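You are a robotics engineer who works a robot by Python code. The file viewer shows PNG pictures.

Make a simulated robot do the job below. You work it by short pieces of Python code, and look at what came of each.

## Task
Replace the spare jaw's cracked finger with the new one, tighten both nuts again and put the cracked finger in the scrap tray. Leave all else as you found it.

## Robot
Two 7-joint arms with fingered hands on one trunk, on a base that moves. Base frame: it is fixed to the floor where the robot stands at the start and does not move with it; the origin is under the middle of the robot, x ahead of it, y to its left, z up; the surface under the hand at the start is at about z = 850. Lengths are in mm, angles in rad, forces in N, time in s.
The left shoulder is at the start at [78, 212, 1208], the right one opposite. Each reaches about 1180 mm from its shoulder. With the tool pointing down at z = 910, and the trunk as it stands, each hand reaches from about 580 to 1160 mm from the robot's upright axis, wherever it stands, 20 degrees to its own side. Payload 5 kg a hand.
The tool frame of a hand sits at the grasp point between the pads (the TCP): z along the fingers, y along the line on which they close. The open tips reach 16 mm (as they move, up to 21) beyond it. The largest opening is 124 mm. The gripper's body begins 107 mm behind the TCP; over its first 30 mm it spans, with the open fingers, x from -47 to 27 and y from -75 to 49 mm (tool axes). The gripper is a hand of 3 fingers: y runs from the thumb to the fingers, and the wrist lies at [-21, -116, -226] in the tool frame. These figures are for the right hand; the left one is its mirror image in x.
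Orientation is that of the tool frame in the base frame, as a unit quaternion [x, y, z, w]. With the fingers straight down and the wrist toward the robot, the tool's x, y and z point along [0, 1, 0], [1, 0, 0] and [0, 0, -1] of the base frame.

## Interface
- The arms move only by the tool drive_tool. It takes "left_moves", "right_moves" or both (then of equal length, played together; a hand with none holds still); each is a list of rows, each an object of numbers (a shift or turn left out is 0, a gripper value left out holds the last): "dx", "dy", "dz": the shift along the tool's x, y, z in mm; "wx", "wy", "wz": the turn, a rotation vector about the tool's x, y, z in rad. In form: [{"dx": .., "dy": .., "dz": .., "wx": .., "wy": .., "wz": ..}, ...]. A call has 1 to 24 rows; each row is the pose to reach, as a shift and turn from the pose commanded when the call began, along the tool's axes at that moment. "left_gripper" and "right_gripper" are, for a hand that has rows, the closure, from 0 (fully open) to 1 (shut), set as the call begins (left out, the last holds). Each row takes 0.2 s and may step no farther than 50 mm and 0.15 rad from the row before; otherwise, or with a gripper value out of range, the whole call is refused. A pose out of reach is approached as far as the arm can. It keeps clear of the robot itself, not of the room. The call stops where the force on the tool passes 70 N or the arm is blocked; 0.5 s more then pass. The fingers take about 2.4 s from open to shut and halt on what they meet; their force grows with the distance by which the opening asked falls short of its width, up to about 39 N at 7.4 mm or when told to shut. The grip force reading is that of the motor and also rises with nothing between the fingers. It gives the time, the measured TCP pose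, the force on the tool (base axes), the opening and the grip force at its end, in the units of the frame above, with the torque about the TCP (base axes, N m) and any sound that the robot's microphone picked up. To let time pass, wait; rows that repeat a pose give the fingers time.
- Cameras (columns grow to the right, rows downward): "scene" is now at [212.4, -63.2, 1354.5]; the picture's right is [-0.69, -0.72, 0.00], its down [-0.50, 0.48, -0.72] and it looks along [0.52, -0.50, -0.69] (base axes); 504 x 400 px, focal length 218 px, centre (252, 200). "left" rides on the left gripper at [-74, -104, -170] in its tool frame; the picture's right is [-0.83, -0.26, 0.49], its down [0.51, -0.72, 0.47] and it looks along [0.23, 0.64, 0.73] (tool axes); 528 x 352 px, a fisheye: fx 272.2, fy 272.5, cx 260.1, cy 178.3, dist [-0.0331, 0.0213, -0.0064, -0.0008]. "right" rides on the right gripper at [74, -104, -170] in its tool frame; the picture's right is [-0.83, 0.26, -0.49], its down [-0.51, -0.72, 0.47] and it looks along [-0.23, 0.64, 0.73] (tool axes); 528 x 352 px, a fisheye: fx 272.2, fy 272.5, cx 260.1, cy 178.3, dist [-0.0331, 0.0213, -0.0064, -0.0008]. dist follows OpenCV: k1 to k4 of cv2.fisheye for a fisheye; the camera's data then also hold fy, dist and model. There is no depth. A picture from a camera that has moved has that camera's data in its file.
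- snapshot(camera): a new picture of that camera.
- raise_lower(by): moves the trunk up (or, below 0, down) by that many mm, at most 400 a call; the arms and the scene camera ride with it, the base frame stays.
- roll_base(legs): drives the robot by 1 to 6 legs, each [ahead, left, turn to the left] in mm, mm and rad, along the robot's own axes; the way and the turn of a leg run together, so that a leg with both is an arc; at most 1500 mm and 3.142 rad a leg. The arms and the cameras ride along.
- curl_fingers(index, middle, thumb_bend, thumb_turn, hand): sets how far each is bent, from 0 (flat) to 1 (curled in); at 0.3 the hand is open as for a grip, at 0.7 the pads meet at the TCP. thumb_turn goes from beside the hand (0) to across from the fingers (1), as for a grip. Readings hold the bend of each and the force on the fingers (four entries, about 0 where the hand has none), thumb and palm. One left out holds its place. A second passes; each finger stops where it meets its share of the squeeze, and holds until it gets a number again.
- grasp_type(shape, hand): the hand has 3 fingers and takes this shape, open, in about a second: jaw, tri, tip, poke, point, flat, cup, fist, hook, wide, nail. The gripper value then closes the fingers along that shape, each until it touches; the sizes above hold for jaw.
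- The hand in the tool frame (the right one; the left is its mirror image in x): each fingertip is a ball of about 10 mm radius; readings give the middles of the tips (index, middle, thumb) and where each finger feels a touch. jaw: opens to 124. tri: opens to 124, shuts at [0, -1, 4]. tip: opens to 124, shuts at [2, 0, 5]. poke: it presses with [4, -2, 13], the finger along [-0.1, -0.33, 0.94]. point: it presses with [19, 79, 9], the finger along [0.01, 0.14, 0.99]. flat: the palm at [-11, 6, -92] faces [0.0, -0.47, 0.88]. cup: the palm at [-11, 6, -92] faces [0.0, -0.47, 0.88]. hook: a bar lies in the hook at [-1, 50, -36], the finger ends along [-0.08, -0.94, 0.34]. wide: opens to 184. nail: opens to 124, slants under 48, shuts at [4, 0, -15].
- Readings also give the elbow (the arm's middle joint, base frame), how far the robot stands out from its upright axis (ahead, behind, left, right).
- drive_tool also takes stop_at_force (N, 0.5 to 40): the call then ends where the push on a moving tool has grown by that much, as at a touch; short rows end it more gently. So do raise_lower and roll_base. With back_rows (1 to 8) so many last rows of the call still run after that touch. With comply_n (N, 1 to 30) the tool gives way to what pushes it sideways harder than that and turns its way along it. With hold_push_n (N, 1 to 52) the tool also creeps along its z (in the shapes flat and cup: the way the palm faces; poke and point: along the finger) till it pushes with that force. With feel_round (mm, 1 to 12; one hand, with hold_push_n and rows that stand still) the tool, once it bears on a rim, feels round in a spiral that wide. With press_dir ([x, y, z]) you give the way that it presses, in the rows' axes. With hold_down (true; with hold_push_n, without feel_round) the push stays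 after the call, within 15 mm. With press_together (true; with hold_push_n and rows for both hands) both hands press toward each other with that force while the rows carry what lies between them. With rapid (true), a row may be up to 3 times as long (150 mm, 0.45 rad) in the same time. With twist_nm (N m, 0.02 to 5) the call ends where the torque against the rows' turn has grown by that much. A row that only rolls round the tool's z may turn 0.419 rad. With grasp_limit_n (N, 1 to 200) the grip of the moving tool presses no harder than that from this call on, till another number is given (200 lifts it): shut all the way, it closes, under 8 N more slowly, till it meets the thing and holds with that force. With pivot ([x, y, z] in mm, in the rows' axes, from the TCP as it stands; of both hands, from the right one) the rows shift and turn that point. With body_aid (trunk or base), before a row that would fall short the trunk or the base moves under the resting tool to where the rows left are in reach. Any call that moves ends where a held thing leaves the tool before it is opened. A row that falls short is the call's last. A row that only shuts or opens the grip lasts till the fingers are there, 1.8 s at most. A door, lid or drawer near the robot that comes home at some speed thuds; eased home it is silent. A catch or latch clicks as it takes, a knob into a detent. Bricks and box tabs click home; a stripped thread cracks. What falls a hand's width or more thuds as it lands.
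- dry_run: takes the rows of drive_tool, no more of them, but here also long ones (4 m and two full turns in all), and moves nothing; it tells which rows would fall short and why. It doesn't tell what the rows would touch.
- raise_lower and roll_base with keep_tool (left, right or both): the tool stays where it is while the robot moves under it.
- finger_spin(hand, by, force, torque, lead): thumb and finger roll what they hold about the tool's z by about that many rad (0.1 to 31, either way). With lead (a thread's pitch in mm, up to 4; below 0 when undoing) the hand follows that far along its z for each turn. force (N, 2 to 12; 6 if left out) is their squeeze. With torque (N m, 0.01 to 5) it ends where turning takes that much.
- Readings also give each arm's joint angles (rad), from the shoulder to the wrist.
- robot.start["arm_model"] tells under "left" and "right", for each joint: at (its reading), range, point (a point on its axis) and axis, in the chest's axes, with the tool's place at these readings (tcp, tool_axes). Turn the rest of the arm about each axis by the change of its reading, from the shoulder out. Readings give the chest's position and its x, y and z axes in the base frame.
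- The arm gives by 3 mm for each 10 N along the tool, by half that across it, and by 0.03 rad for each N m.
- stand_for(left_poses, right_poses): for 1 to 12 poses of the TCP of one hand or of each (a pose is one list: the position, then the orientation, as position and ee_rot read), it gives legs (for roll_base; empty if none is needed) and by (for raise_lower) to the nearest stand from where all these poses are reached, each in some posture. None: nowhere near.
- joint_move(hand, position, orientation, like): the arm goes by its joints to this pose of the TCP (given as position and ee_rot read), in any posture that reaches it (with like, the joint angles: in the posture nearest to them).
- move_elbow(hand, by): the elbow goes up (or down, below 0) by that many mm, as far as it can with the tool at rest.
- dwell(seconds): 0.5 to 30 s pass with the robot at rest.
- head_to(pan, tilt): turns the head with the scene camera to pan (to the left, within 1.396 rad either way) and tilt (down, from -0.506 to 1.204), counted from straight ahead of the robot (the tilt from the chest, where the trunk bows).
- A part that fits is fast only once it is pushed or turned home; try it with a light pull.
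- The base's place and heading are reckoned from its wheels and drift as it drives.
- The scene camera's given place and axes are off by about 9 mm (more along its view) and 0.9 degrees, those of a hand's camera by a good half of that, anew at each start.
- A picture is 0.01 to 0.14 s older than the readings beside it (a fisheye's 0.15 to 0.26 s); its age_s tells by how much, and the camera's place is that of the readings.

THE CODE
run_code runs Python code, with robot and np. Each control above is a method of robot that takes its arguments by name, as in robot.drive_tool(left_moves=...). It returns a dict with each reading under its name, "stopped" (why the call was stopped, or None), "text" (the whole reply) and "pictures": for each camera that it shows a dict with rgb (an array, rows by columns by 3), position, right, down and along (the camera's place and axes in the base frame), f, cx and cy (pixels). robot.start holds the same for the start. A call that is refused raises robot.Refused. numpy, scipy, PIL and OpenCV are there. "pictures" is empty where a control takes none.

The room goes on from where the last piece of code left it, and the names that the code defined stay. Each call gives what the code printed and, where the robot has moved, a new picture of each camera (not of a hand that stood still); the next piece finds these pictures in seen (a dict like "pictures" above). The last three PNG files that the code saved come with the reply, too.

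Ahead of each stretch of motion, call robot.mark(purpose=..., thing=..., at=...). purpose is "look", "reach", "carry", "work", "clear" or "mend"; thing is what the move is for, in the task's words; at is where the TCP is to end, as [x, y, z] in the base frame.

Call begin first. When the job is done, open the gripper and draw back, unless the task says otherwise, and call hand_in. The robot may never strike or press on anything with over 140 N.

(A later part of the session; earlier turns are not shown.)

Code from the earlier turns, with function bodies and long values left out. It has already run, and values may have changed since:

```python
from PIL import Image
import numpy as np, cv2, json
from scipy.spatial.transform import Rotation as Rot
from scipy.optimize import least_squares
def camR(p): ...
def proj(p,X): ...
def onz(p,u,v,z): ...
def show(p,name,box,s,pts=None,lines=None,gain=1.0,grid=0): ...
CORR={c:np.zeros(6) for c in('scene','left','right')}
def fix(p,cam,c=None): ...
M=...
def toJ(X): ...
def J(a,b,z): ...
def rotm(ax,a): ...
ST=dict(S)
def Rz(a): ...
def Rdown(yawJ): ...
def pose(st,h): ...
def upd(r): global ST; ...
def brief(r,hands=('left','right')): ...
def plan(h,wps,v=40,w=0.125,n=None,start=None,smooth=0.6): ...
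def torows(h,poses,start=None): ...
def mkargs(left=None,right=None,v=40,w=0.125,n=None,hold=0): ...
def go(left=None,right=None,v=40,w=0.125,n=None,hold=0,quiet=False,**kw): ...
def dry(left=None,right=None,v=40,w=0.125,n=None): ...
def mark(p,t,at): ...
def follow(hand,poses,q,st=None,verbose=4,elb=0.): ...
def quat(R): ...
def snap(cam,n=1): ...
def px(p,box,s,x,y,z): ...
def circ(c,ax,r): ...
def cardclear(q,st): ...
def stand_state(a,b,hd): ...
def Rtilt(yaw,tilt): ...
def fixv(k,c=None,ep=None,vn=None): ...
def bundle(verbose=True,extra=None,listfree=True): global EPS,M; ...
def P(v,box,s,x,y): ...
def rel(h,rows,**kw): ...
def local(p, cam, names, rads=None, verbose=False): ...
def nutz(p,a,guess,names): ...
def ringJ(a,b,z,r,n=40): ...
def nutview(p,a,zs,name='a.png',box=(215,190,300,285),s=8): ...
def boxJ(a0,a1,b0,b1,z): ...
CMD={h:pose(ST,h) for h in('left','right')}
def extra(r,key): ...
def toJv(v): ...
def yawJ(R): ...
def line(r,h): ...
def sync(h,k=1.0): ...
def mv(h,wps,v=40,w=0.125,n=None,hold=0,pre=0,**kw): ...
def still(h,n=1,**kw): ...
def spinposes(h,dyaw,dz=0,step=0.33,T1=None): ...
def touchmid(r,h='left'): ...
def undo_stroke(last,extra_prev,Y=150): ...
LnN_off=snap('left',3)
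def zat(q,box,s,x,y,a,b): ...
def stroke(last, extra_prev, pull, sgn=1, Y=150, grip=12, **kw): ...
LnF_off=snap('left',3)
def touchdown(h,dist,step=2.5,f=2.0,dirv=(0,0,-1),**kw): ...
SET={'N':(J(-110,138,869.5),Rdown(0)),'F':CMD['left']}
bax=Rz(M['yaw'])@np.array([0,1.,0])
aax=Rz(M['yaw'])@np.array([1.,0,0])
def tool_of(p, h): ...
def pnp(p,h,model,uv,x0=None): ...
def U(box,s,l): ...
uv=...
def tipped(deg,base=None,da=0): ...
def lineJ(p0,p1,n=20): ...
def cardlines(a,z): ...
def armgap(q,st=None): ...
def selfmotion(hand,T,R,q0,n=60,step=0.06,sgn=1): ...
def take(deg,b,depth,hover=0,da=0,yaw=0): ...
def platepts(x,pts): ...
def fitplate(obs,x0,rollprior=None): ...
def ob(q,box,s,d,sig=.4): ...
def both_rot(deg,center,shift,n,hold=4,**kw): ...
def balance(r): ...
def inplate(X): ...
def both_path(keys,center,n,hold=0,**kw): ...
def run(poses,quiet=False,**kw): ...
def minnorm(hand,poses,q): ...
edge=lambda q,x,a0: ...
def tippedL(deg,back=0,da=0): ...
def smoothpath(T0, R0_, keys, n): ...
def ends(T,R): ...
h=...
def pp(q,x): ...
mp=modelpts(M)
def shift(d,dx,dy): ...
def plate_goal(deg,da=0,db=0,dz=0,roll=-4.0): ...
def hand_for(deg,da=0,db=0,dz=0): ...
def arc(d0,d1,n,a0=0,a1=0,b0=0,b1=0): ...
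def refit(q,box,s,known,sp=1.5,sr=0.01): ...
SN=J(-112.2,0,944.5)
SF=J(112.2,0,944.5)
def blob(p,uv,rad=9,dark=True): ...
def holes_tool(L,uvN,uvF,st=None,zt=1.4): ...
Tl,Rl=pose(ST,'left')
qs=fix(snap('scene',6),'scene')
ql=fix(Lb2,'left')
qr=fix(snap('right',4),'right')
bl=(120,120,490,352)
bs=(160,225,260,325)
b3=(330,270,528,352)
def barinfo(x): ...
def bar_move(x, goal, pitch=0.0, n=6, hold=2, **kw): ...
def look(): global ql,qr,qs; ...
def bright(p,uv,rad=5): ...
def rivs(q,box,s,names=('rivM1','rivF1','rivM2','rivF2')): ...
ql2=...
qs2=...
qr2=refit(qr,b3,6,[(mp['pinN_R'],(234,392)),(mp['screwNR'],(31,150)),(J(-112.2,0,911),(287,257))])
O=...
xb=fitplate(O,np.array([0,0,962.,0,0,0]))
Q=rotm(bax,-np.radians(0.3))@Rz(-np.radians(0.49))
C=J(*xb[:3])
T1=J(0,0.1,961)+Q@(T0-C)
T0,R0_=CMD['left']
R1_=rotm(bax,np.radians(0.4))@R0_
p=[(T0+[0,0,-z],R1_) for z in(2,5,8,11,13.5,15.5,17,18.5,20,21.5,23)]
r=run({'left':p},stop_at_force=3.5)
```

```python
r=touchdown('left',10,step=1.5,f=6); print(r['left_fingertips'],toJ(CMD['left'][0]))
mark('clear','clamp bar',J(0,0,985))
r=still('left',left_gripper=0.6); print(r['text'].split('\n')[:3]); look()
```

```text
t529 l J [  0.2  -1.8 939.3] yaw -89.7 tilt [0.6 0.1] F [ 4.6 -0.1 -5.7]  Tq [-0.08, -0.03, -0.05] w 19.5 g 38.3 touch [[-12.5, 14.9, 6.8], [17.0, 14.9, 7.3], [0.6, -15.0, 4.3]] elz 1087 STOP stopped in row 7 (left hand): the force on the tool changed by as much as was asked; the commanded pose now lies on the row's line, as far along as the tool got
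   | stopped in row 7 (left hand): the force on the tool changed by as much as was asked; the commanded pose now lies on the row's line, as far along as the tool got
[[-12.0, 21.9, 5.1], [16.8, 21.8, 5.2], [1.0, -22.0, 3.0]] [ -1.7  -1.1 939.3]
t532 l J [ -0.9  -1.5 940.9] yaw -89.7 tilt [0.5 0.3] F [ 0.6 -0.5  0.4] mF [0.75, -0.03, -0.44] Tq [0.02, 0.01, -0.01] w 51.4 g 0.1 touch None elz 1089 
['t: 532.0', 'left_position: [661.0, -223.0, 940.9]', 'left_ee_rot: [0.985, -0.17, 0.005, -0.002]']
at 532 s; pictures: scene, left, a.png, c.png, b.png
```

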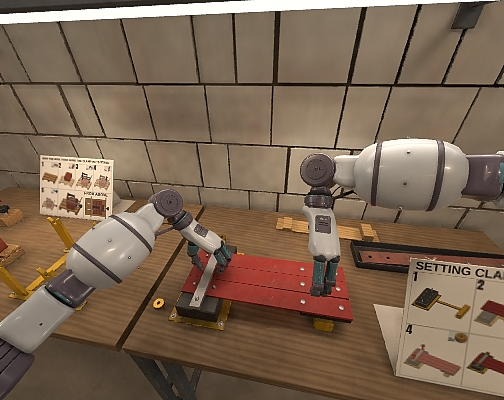

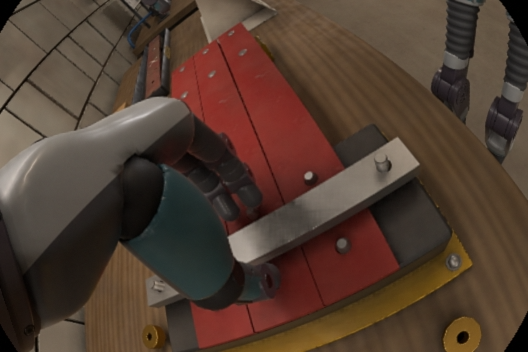

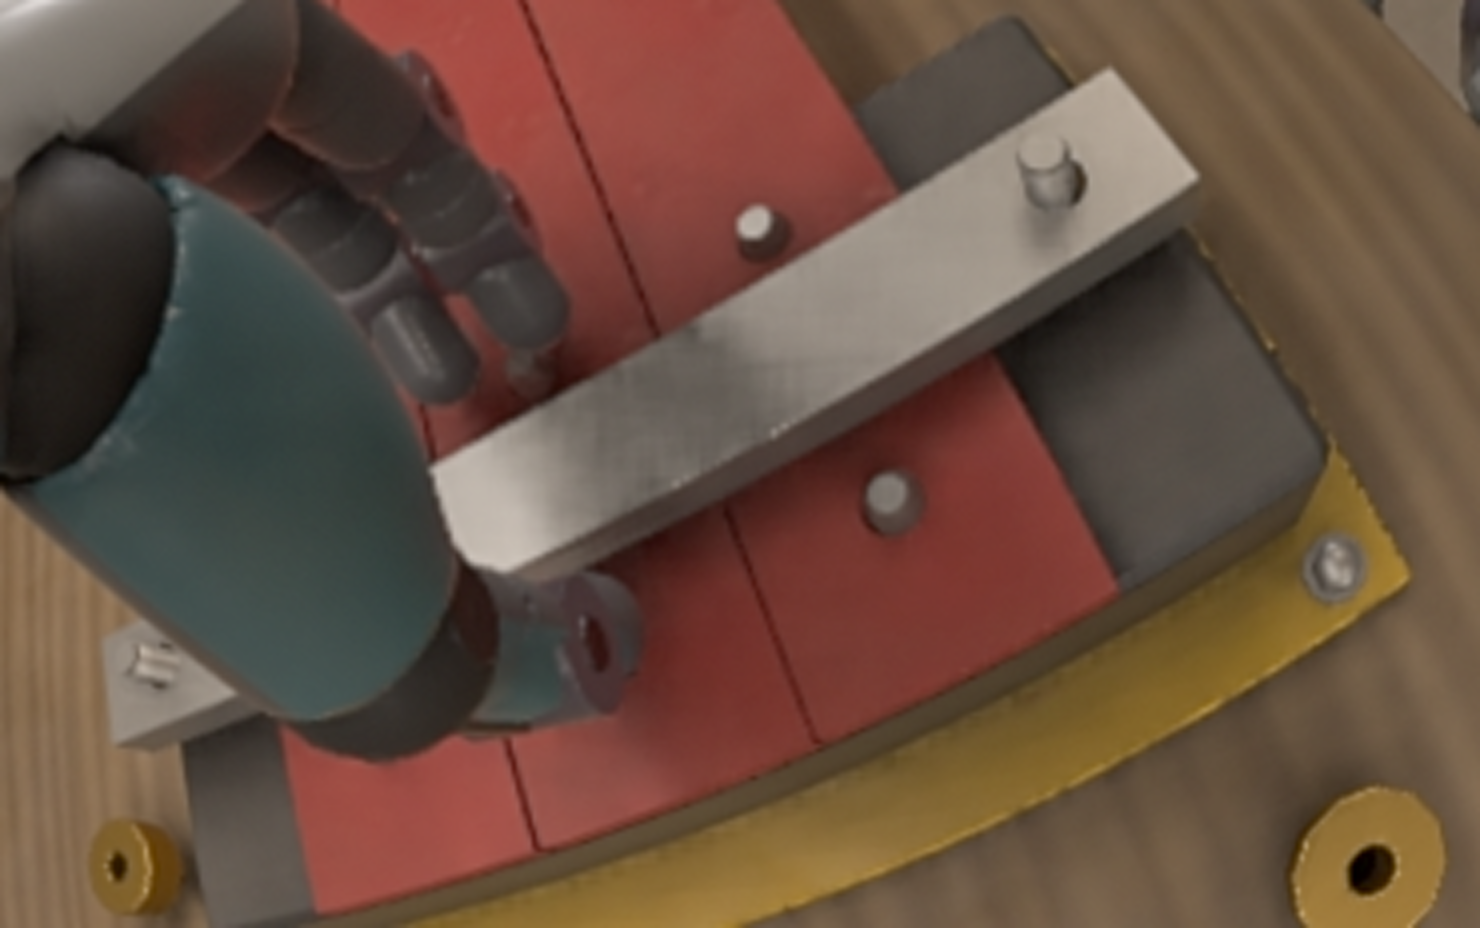

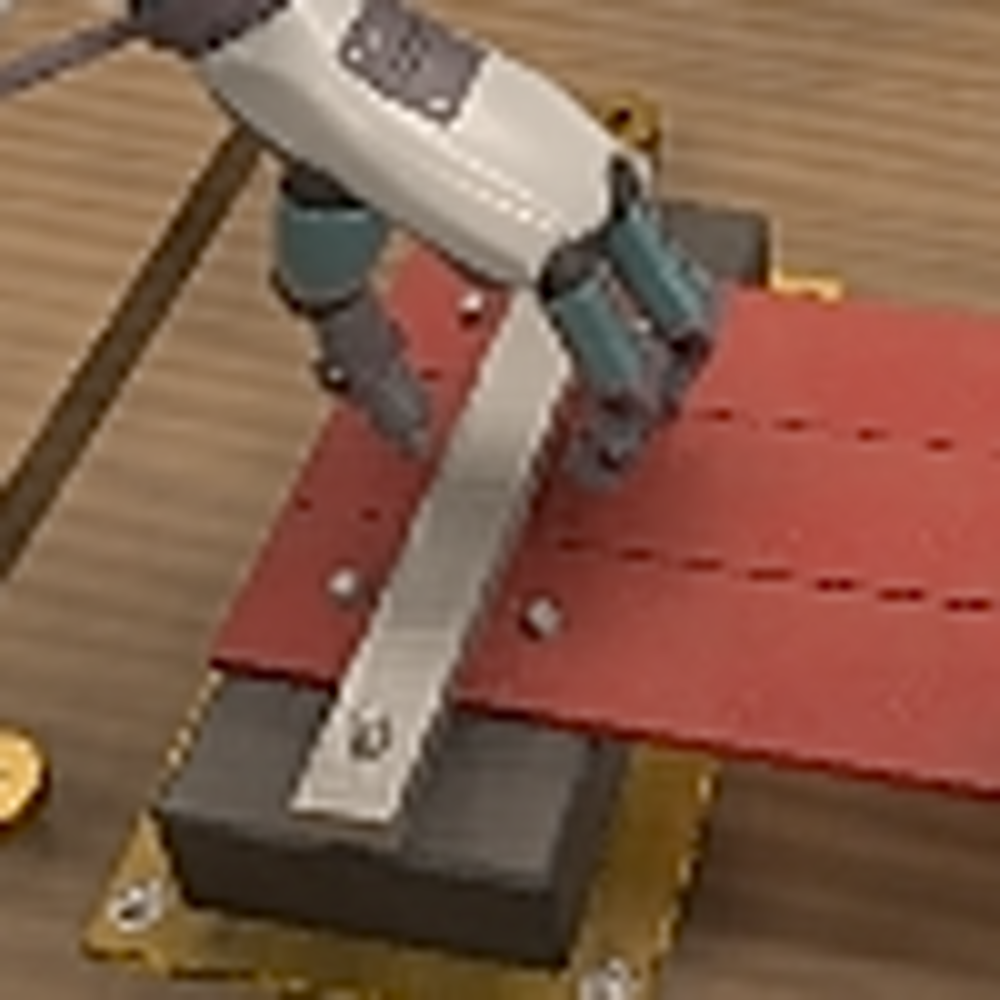

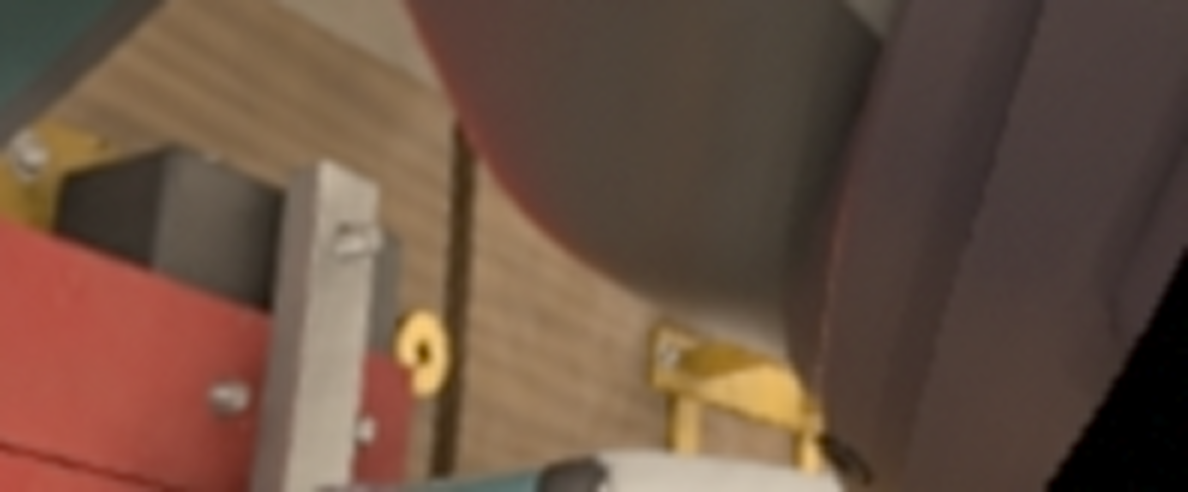

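```python
ql2=refit(ql,bl,4,[(mp['pinN_L'],(887,493)),(mp['pinN_R'],(757,221)),(mp['screwNL'],(1334,568)),(SN,(1042,150))]+rivs(ql,bl,4),sp=2)
print('near nut',px(ql2,bl,4,1371,868,873),'far nut',px(ql2,bl,4,117,867,873))
print('bar near corners',px(ql2,bl,4,1112,67,933),px(ql2,bl,4,1199,177,933),'far',px(ql2,bl,4,104,637,933),px(ql2,bl,4,113,744,933))
print(SET if not isinstance(SET,tuple) else (toJ(SET[0]),yawJ(SET[1])))
for L in(LnN_off,LnF_off): print(type(L), list(L.keys()) if isinstance(L,dict) else L)
ims=[show(L,None,(190,170,320,300),5,gain=1.3) for L in(LnN_off,LnF_off)]; Image.fromarray(np.hstack(ims)).save('/tmp/a.png')
print(toJ(CMD['left'][0]),yawJ(CMD['left'][1]))
```

```text
cam corr [2.66, 0.86, -0.13] [0.21, 0.22, -0.21] res [[0.1, -0.2], [-0.4, 0.5], [0.0, -0.3], [0.3, 0.1], [0.1, -0.1], [-0.2, -0.2], [0.1, 0.1], [0.1, 0.1]]
near nut [-112.   140.5  873. ] far nut [211.1  28.9 873. ]
bar near corners [-136.2  -14.6  933. ] [-135.8   15.   933. ] far [132.3 -14.3 933. ] [132.6  15.3 933. ]
{'N': (array([605.8, -54.8, 869.5]), array([[ 0.3,  0.9,  0. ],
       [ 0.9, -0.3,  0. ],
       [ 0. ,  0. , -1. ]])), 'F': (array([ 874.8, -266.7,  869.4]), array([[ 0.3,  0.9,  0. ],
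       [ 0.9, -0.3,  0. ],
       [ 0. ,  0. , -1. ]]))}
<class 'dict'> ['position', 'right', 'down', 'along', 'f', 'cx', 'cy', 'fy', 'dist', 'model', 'age_s', 'rgb']
<class 'dict'> ['position', 'right', 'down', 'along', 'f', 'cx', 'cy', 'fy', 'dist', 'model', 'age_s', 'rgb']
[ -1.7  -1.1 939.3] -89.59733224038304
at 532 s; pictures: a.png
```

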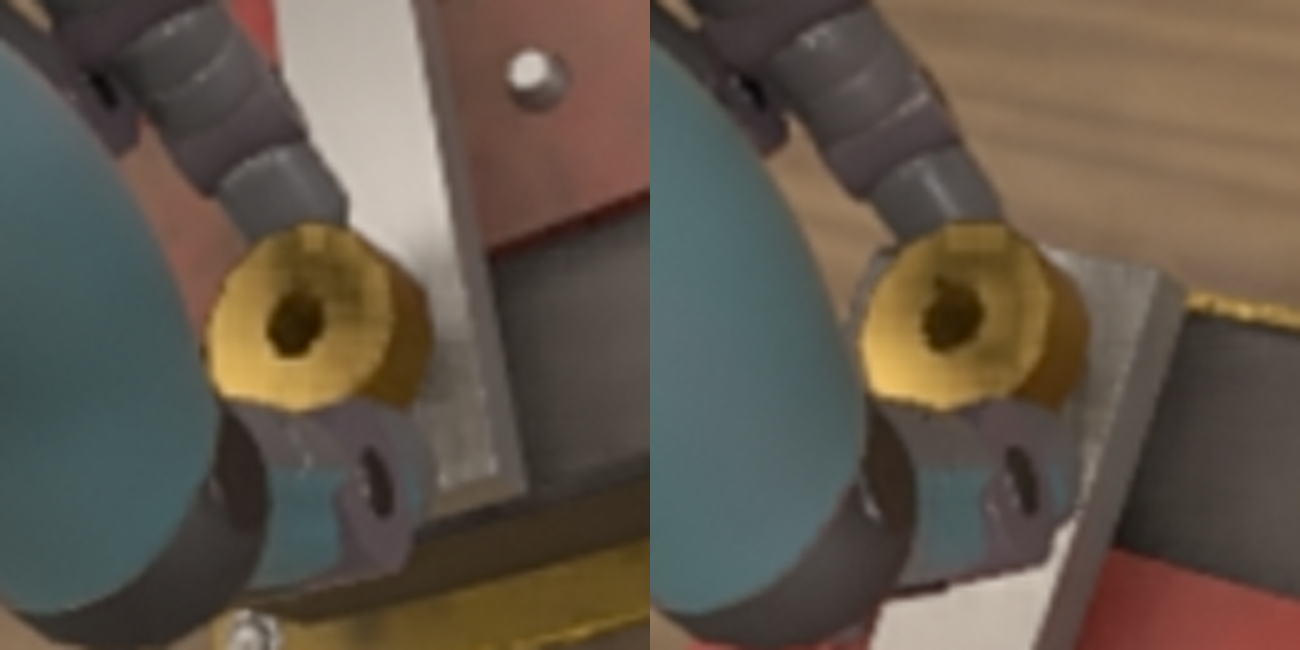

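```python
T0,R0_=CMD['left']; CMD['left']=(J(-1.0,-1.3,940.3),R0_)
r=mv('left',[(J(-8,8,985),Rdown(-84))],v=22)
NUTN=np.array([-111.6,140.6])
mark('reach','near nut',J(*NUTN,869.5))
r=upd(robot.grasp_type(shape='tip',hand='left'))
r=mv('left',[(J(-60,80,990),Rdown(-42)),(J(-108,135,945),Rdown(-3)),(J(*NUTN,905),Rdown(0))],v=30,w=0.14,hold=2,left_gripper=0.58)
print(r['left_fingertips'],r['left_joint angles'])
L=snap('left',3); ql=fix(L,'left')
bn=(200,150,360,310); _=show(ql,'/tmp/a.png',bn,6,pts=proj(ql,[J(*NUTN,873)]),gain=1.3)
```

```text
t533 l J [-10.1   8.6 983.1] yaw -83.8 tilt [0.3 0.2] F [ 0.  -0.1 -1. ]  Tq [0.02, 0.01, -0.01] w 51.4 g 0.1 touch None elz 1098 
t538 l J [-111.8  142.1  904.4] yaw 0.2 tilt [ 0.  -0.2] F [-0.1  0.4 -0.3] mF [0.18, -0.25, 0.2] Tq [-0.01, 0.01, -0.01] w 50.0 g 0.0 touch None elz 1074 
[[-0.5, 36.0, 5.0], [13.1, -4.6, -57.0], [-0.1, -37.3, 4.2]] [0.452, 0.913, -0.489, 2.089, 0.651, -1.166, 0.487]
at 538 s; pictures: scene, left, a.png
```

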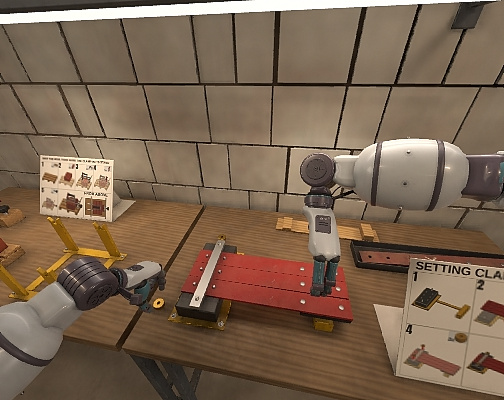

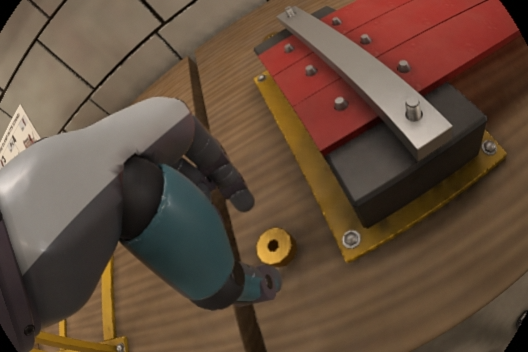

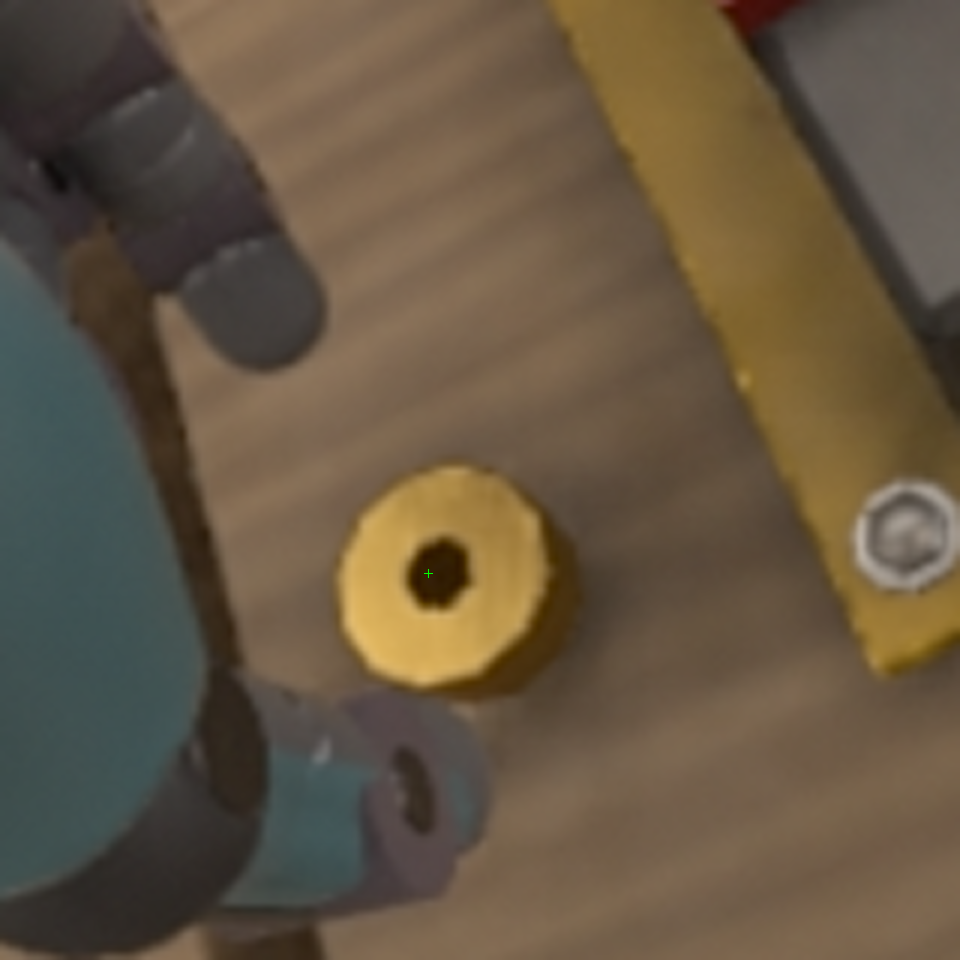

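```python
qq_=fix(r['pictures']['left'],'left'); Tl,Rl=pose(r,'left')
CT=Rl.T@(qq_['position']-Tl); CR=Rl.T@camR(qq_); print(CT)
def toolcam(p):
    q=dict(p); q['position']=CT; q['right'],q['down'],q['along']=CR.T; return q
tc=toolcam(L)
def intool(uv,z): return onz(tc,uv[0],uv[1],z)
def uvof(box,s,x,y): return np.array([box[0]+x/s-.5,box[1]+y/s-.5])
for LL in(LnN_off,LnF_off):
    uv=blob(LL,(249,234),11); print('ref',uv,intool(uv,-3.3))
uv=blob(L,uvof(bn,6,438,573),10); h=intool(uv,905-873); print(uv,h)
V=[(433,465),(487,468),(535,510),(550,572),(530,630),(487,672),(428,686),(378,668),(345,625),(337,575),(355,520),(390,485)]
Pv=np.array([intool(uvof(bn,6,*v),32)-h for v in V]); an=np.arctan2(Pv[:,1],Pv[:,0]); print(np.round(np.degrees(an)),np.round(np.hypot(Pv[:,0],Pv[:,1]),1),np.degrees(np.angle(np.exp(12j*an).mean())/12))
```

```text
Traceback (most recent call last):
  File "code127", line 1, in <module>
    qq_=fix(r['pictures']['left'],'left'); Tl,Rl=pose(r,'left')
            ~~~~~~~~~~~~~^^^^^^^^
KeyError: 'left'
at 538 s; pictures: none, as the robot has not moved
```

```python
Tl,Rl=pose(ST,'left'); print('raw',Rl.T@(np.array(L['position'])-Tl),np.round(Rl.T@camR(L),3).T.tolist())
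qq_=fix(L,'left'); CT=Rl.T@(qq_['position']-Tl); CR=Rl.T@camR(qq_); print(CT,CORR['left'])
def toolcam(p):
    q=dict(p); q['position']=CT; q['right'],q['down'],q['along']=CR.T; return q
tc=toolcam(L)
def intool(uv,z): return onz(tc,uv[0],uv[1],z)
def uvof(box,s,x,y): return np.array([box[0]+x/s-.5,box[1]+y/s-.5])
for LL in(LnN_off,LnF_off):
    uv=blob(LL,(249,234),11); print('ref',uv,intool(uv,-3.3))
uv=blob(L,uvof(bn,6,438,573),10); h=intool(uv,904.7-873); print(uv,h)
V=[(433,465),(487,468),(535,510),(550,572),(530,630),(487,672),(428,686),(378,668),(345,625),(337,575),(355,520),(390,485)]
Pv=np.array([intool(uvof(bn,6,*v),31.7)-h for v in V]); an=np.arctan2(Pv[:,1],Pv[:,0]); print(np.round(np.degrees(an)),np.round(np.hypot(Pv[:,0],Pv[:,1]),1),np.degrees(np.angle(np.exp(12j*an).mean())/12))
```

```text
raw [ -75.2 -103.4 -170.2] [[-0.829, -0.263, 0.493], [0.508, -0.721, 0.471], [0.232, 0.641, 0.732]]
[ -75.5 -101.4 -167.8] [ 0.9 -0.4  3.  -0.   0.   0. ]
ref [250.3 231.8] [-2.1  0.4 -3.3]
ref [250.3 232.2] [-2.   0.1 -3.3]
[273.2 244.5] [-3.6 -0.4 31.7]
[ 104.  136.  174. -151. -122.  -94.  -64.  -34.   -2.   25.   54.   78.] [16.6 16.2 16.1 16.9 17.3 17.5 17.2 16.9 17.1 17.5 17.7 17. ] -5.362121935610825
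at 538 s; pictures: none, as the robot has not moved
```

```python
CT=np.array([-74,-104,-170.])+(Rl.T@camR(L))@CORR['left'][:3]; tc=toolcam(L); print(CT,intool((249.3,234),-3.3))
r=mv('left',[(J(-112.2,139.2,885),Rdown(-9.6)),(J(-112.2,139.2,869.6),None)],v=12,left_gripper=0.6)
r=still('left',left_gripper=1.0,grasp_limit_n=12); print(r['left_fingertips'],touchmid(r))
L=snap('left',3); bn=(190,170,320,300); _=show(L,'/tmp/a.png',bn,7,pts=[(249.3,234)],gain=1.3)
```

```text
[ -74.3 -102.  -167.5] [ 0.4 -1.6 -3.3]
t539 l J [-112.3  139.5  868.5] yaw -9.6 tilt [0.1 0.2] F [-0.8 -0.3 -0.1]  Tq [-0.0, 0.01, 0.0] w 49.8 g 0.1 touch None elz 1078 
t541 l J [-112.4  139.6  868.1] yaw -9.6 tilt [0.1 0.2] F [ 0.3  0.2 -0.2] mF [-0.05, -0.01, 0.06] Tq [-0.01, 0.03, 0.0] w 27.4 g 11.9 touch [[-0.6, 14.1, 5.2], -, [-0.6, -18.0, 2.9]] elz 1078 
[[-2.0, 20.9, 5.2], [12.9, -5.4, -63.5], [-0.1, -25.2, 3.6]] [-114.4  139.3  864. ]
at 541 s; pictures: scene, left, a.png
```

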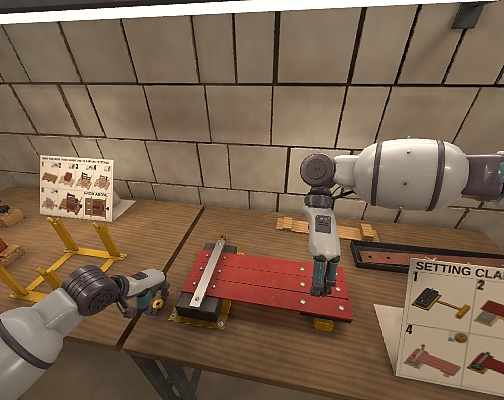

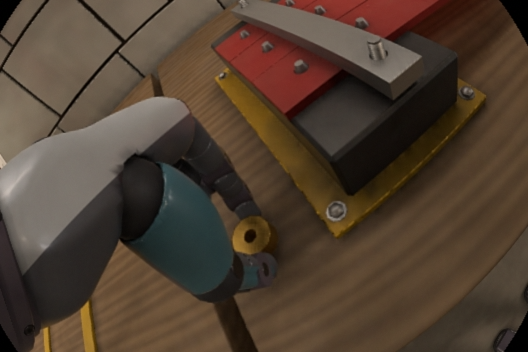

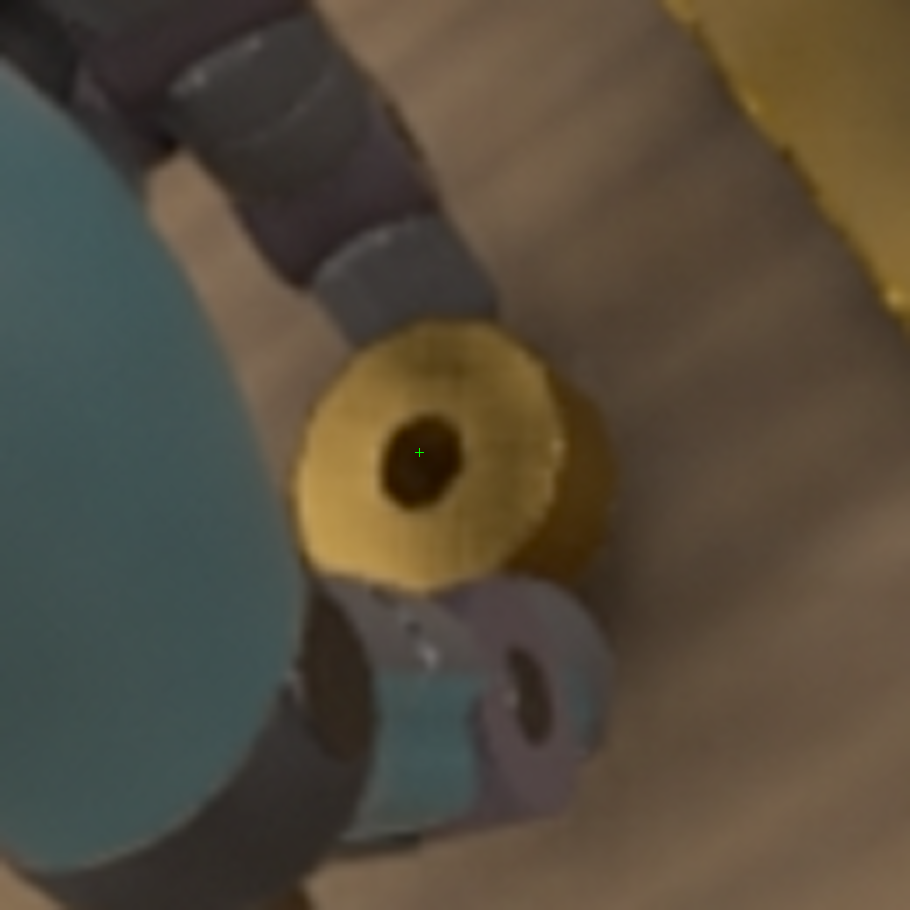

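```python
hN_=intool(uvof(bn,7,422,461),-4.5); print(hN_)
NOFF=np.array([-0.4,-2.2,0])
def over(ab,z,yaw,off): R=Rdown(yaw); return (J(ab[0],ab[1],z)-R@np.array([off[0],off[1],0]),R)
g=over((-112.2,0),969,10,NOFF)
mark('carry','near nut',g[0]-[0,0,8])
T0=CMD['left'][0]
r=mv('left',[(T0+[0,0,55],None),(J(-111,110,978),Rdown(-3)),(J(-110,25,982),Rdown(8)),g],v=28,hold=2); print(r['left_fingertips'],r['left_joint angles'])
L=snap('left',4); ql=fix(L,'left'); qs=fix(snap('scene',6),'scene'); qr=fix(snap('right',4),'right')
bw=(170,60,430,320)
_=show(ql,'/tmp/a.png',bw,4,pts=proj(ql,np.r_[[SN,SF],np.array(list(mp.values()))]),gain=1.3)
_=show(qs,'/tmp/c.png',(165,265,230,325),14,pts=proj(qs,[SN]),gain=1.3); _=show(qr,'/tmp/b.png',(350,280,450,340),12,pts=proj(qr,[SN]),gain=1.3)
```

```text
[-0.2 -3.6 -4.5]
t543 l J [-110.9    3.4  968.2] yaw 10.2 tilt [0.3 0.1] F [-1.8 -0.4 -0.6] mF [-0.03, -0.18, -0.74] Tq [-0.02, 0.02, 0.01] w 27.3 g 12.0 touch [[-0.7, 13.6, 5.0], -, [-1.4, -17.4, 3.1]] elz 1019 
[[-2.0, 20.9, 5.2], [12.8, -2.9, -71.0], [-0.1, -25.2, 3.6]] [0.607, 0.681, -0.654, 2.279, 0.382, -1.599, 0.815]
at 543 s; pictures: scene, left, a.png, c.png, b.png
```

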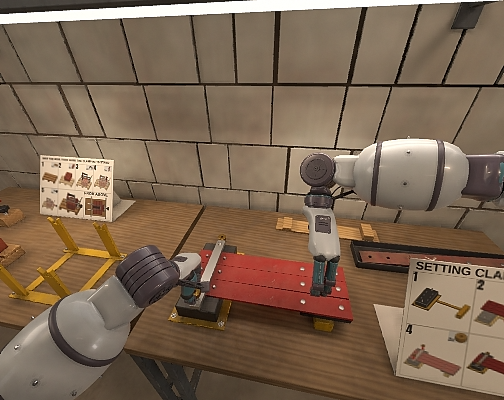

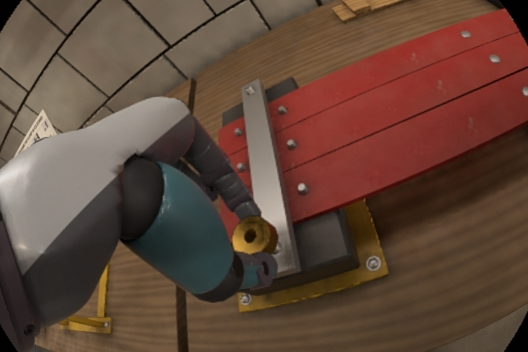

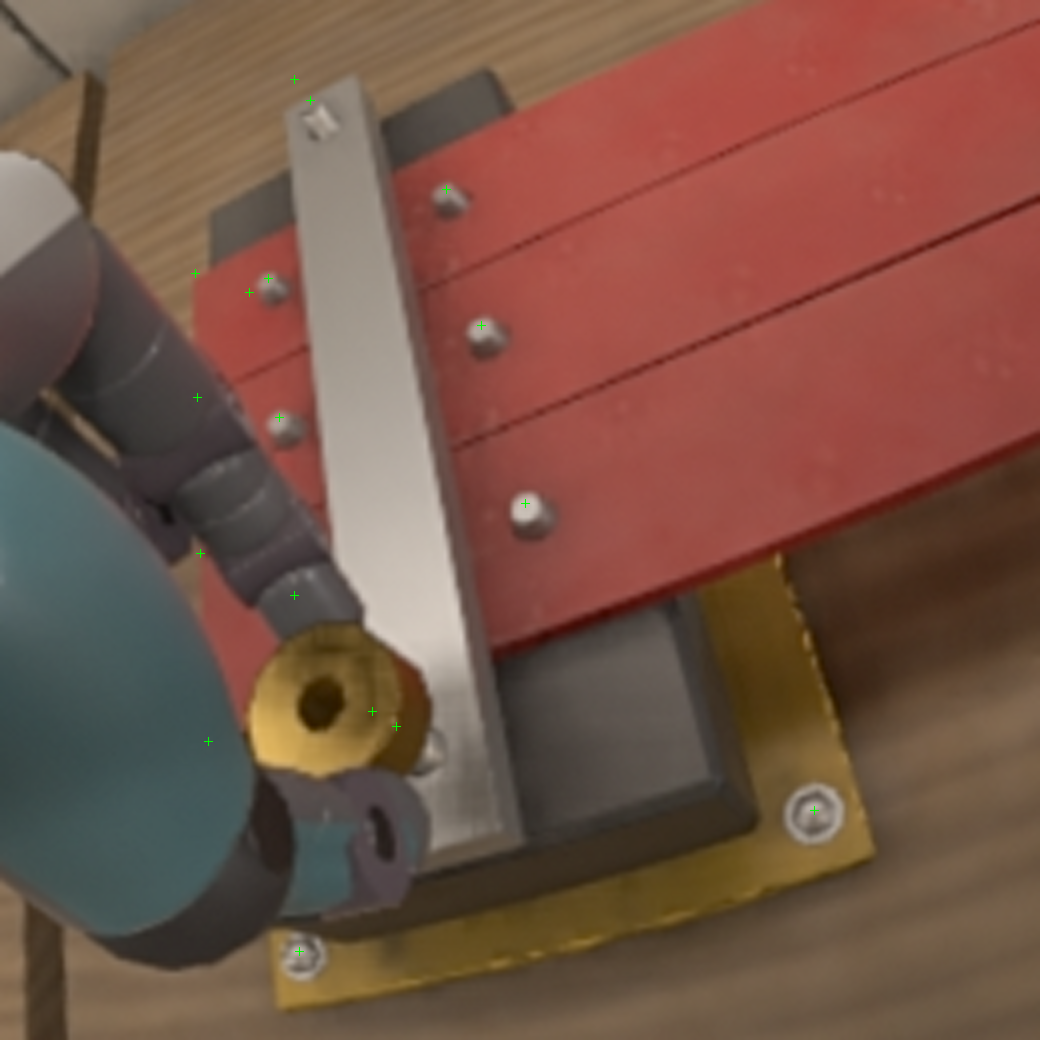

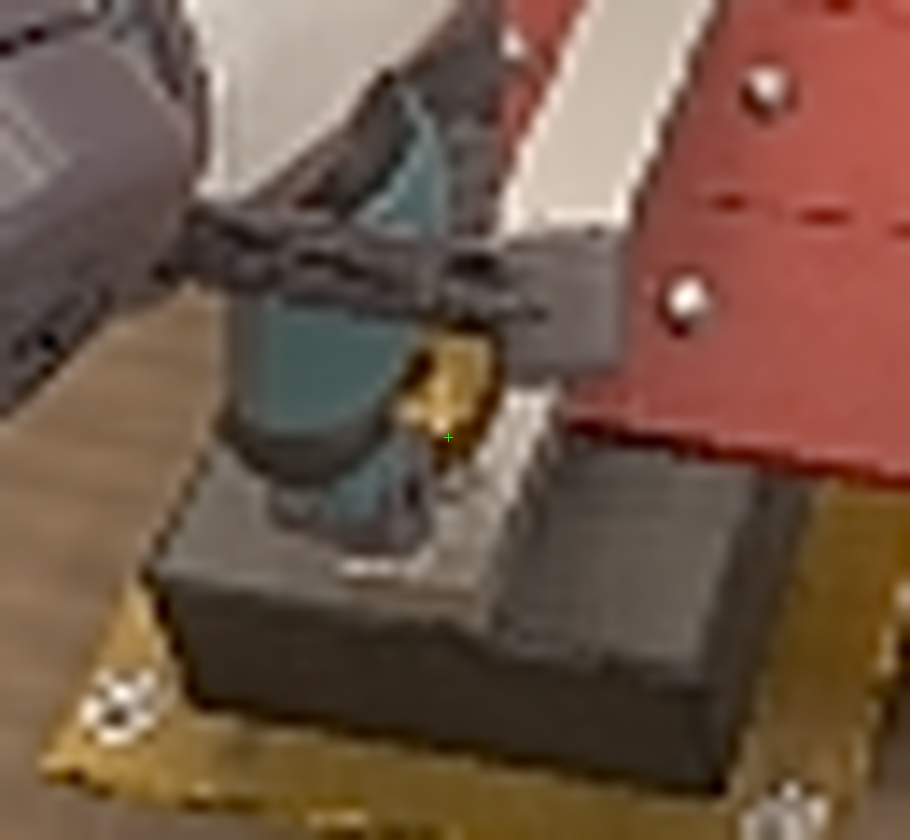

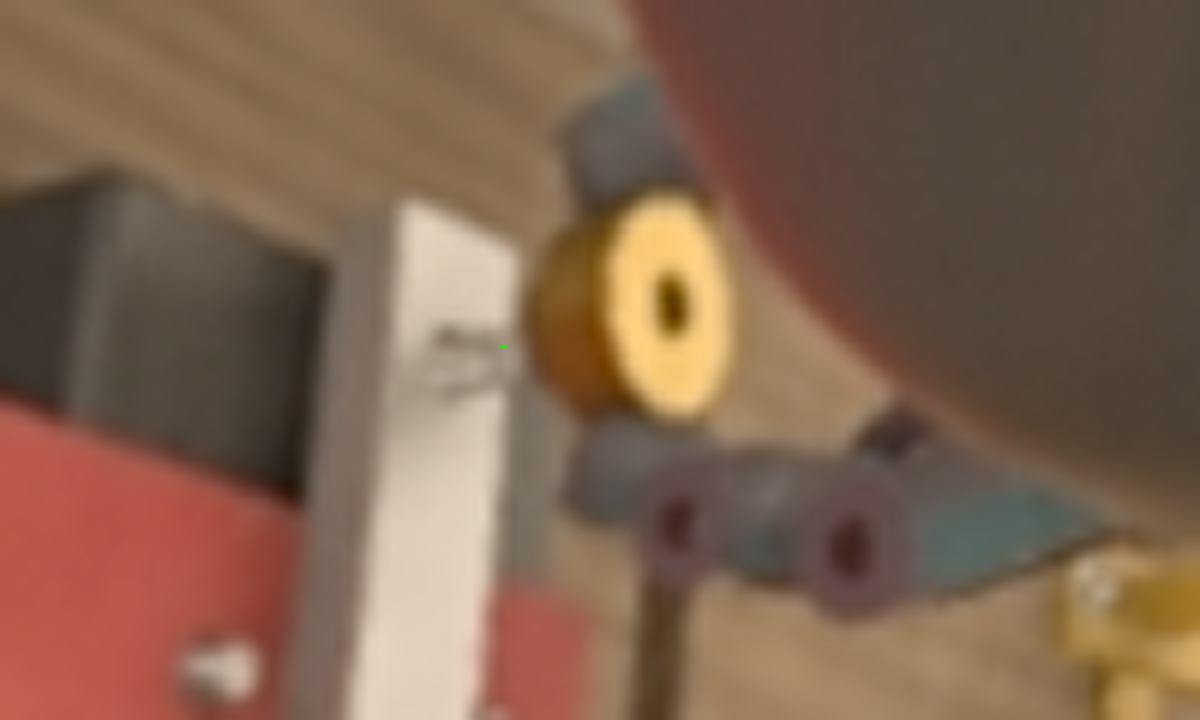

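```python
def tri(obs,x0):
    s=least_squares(lambda x:np.concatenate([(proj(q,[J(*x)])[0]-uv) for q,uv in obs]),x0); print('tri',s.x,'res',np.round(s.fun,2).tolist()); return s.x
ql2=refit(ql,bw,4,[(mp['pinN_R'],(526,508)),(mp['pinM_R'],(481,331)),(mp['pinF_R'],(445,194)),(mp['pinF_L'],(268,283)),(mp['pinM_L'],(281,424)),(mp['screwNR'],(814,813)),(mp['screwNL'],(302,956)),(SF,(313,107))]+rivs(ql,bw,4,('rivM1','rivF1')),sp=2)
bq=(350,280,450,340)
qr2=refit(qr,bq,12,[(mp['pinN_R'],(238,665)),(J(-112.2,0,933),(452,362))],sp=.5)
x=tri([(ql2,uvof(bw,4,321,702)),(qr2,uvof(bq,12,673,305))],[-112,0,973])
print([px(ql2,bw,4,321,702,z) for z in(971,973,975)])
print('TCP by cam',toJ(ql2['position']-camR(ql2)@CR.T@CT),'CMD',toJ(CMD['left'][0]))
```

```text
cam corr [0.13, -0.15, -0.85] [0.27, -0.09, 0.16] res [[-0.1, 0.1], [0.2, -0.2], [0.2, 0.2], [0.3, 0.2], [-0.2, -0.1], [0.1, -0.0], [-0.1, -0.2], [-0.6, -0.2], [0.1, -0.1], [0.0, 0.1]]
cam corr [-0.0, 0.0, 0.01] [0.01, -0.17, -0.03] res [[0.1, -0.0], [-0.1, 0.0]]
tri [-114.2    2.1  972. ] res [-0.08, -0.05, -0.2, -0.13]
[array([-113.7,    2.6,  971. ]), array([-114.8,    1.5,  973. ]), array([-115.8,    0.3,  975. ])]
TCP by cam [-111.7    2.1  969. ] CMD [-110.1    0.8  969. ]
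at 543 s; pictures: none, as the robot has not moved
```

```python
T0,R0_=CMD['left']; T1=T0+aax*2.0-bax*2.2
p=[(T0+(T1-T0)*.6+[0,0,-1],R0_),(T1+[0,0,-2.5],R0_)]+[(T1+[0,0,-z],R0_) for z in(4,5.2,6.4,7.6,8.8,10,11.2,12.4)]
r=run({'left':p},stop_at_force=2.5); print(r['left_fingertips'],toJ(CMD['left'][0]),touchmid(r))
def lookN():
    global L,ql,qr
    L=snap('left',4); ql=fix(L,'left'); qr=fix(snap('right',4),'right')
    _=show(ql,'/tmp/a.png',bw,4,gain=1.3); _=show(qr,'/tmp/b.png',bq,12,gain=1.3)
lookN()
```

```text
t545 l J [-109.4    0.4  960.7] yaw 10.1 tilt [ 0.4 -0.1] F [-1.   1.2 -1.7]  Tq [-0.01, 0.02, 0.0] w 26.0 g 12.1 touch [[-1.2, 15.1, 4.8], -, [-1.6, -17.6, 3.4]] elz 1018 STOP stopped in row 8 (left hand): the force on the tool changed by as much as was asked; the commanded pose now lies on the row's line, as far along as the tool got
   | stopped in row 8 (left hand): the force on the tool changed by as much as was asked; the commanded pose now lies on the row's line, as far along as the tool got
[[-1.3, 19.6, 4.7], [12.8, -2.9, -71.0], [-0.1, -25.2, 3.6]] [-109.4    0.4  960.7] [-110.4   -1.2  956.6]
at 545 s; pictures: scene, left, a.png, b.png
```

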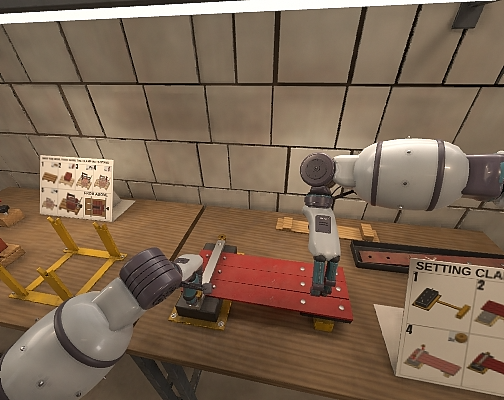

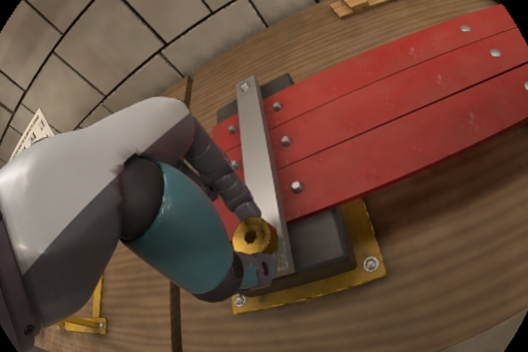

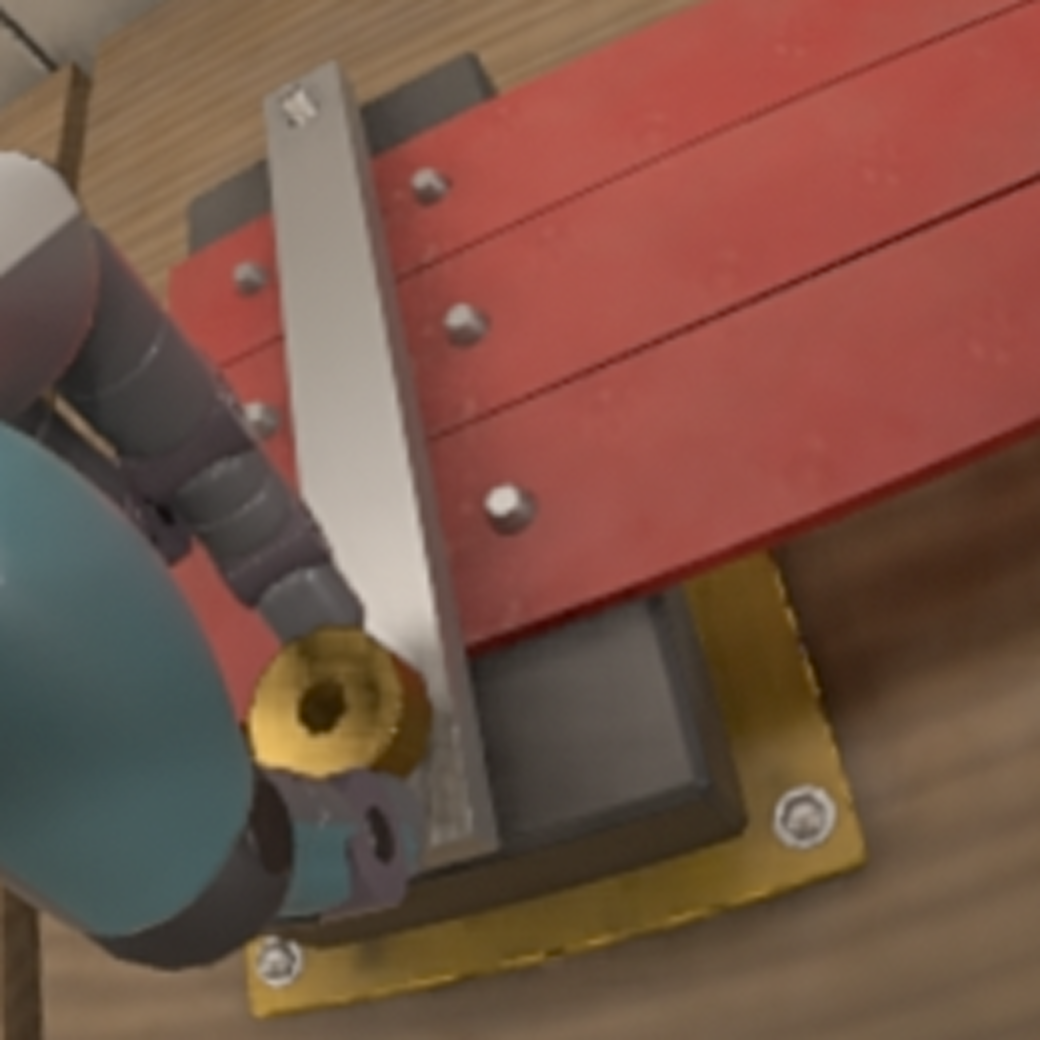

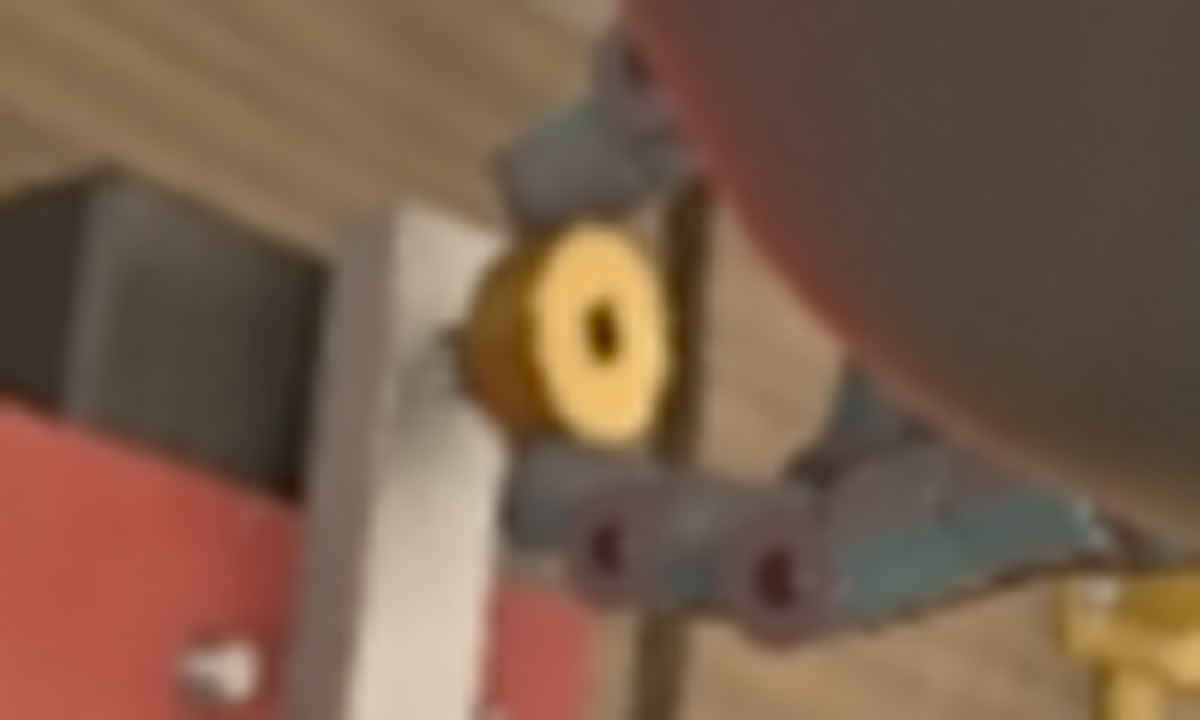

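```python
ql2=refit(ql,bw,4,[(mp['pinN_R'],(504,501)),(mp['pinM_R'],(459,318)),(mp['pinF_R'],(423,180)),(mp['pinF_L'],(245,273)),(mp['screwNR'],(804,816)),(mp['screwNL'],(278,961)),(SF,(290,94))]+rivs(ql,bw,4,('rivM1','rivF1')),sp=2)
qr2=refit(qr,bq,12,[(mp['pinN_R'],(238,665)),(J(-112.2,0,933),(452,362))],sp=.5)
x=tri([(ql2,uvof(bw,4,321,706)),(qr2,uvof(bq,12,602,333))],[-112,0,963])
def spin_about(off,dyaw,dz,push=0,step=0.3):
    T0,R0_=CMD['left']; C=T0+R0_@np.array([off[0],off[1],0]); p=spinposes('left',dyaw,dz,step=step)
    return [(C+(R@R0_.T)@(T0-C)+[0,0,T[2]-T0[2]-push*min(1,(i+1)/2)],R) for i,(T,R) in enumerate(p)]
if np.hypot(x[0]+112.2,x[1])<1.6 and x[2]<965:
    mark('work','near nut',J(-112.2,0,952))
    p=spin_about((-0.8,-2.3),-150,-0.65,push=1.0)
    r=run({'left':p+[p[-1]]*2},twist_nm=0.3); print(r['left_fingertips'],toJ(CMD['left'][0]),touchmid(r)); lookN()
```

```text
cam corr [0.94, 1.1, 0.35] [-0.05, -0.13, 0.15] res [[-0.3, 0.1], [0.1, 0.1], [0.5, 0.2], [0.1, 0.0], [0.1, 0.1], [0.0, -0.1], [-0.4, -0.4], [-0.1, -0.0], [-0.1, 0.1]]
cam corr [0.0, -0.02, 0.02] [0.25, -0.19, -0.11] res [[0.1, -0.1], [-0.1, 0.0]]
tri [-111.5    0.7  960.8] res [0.0, 0.0, 0.01, 0.0]
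t548 l J [-111.9   -3.6  957.3] yaw -140.0 tilt [ 0.1 -0.1] F [-1.6  2.2 -3.7] mF [-2.03, 2.09, -1.91] Tq [0.04, -0.01, 0.05] w 26.4 g 12.5 touch [[-1.7, 13.9, 5.1], -, [-3.0, -18.0, 3.3]] elz 1143 
[[-2.2, 21.5, 5.6], [12.8, -2.9, -71.0], [-1.4, -26.5, 3.5]] [-112.8   -2.9  959. ] [-111.8   -0.5  953.1]
at 548 s; pictures: scene, left, a.png, b.png
```

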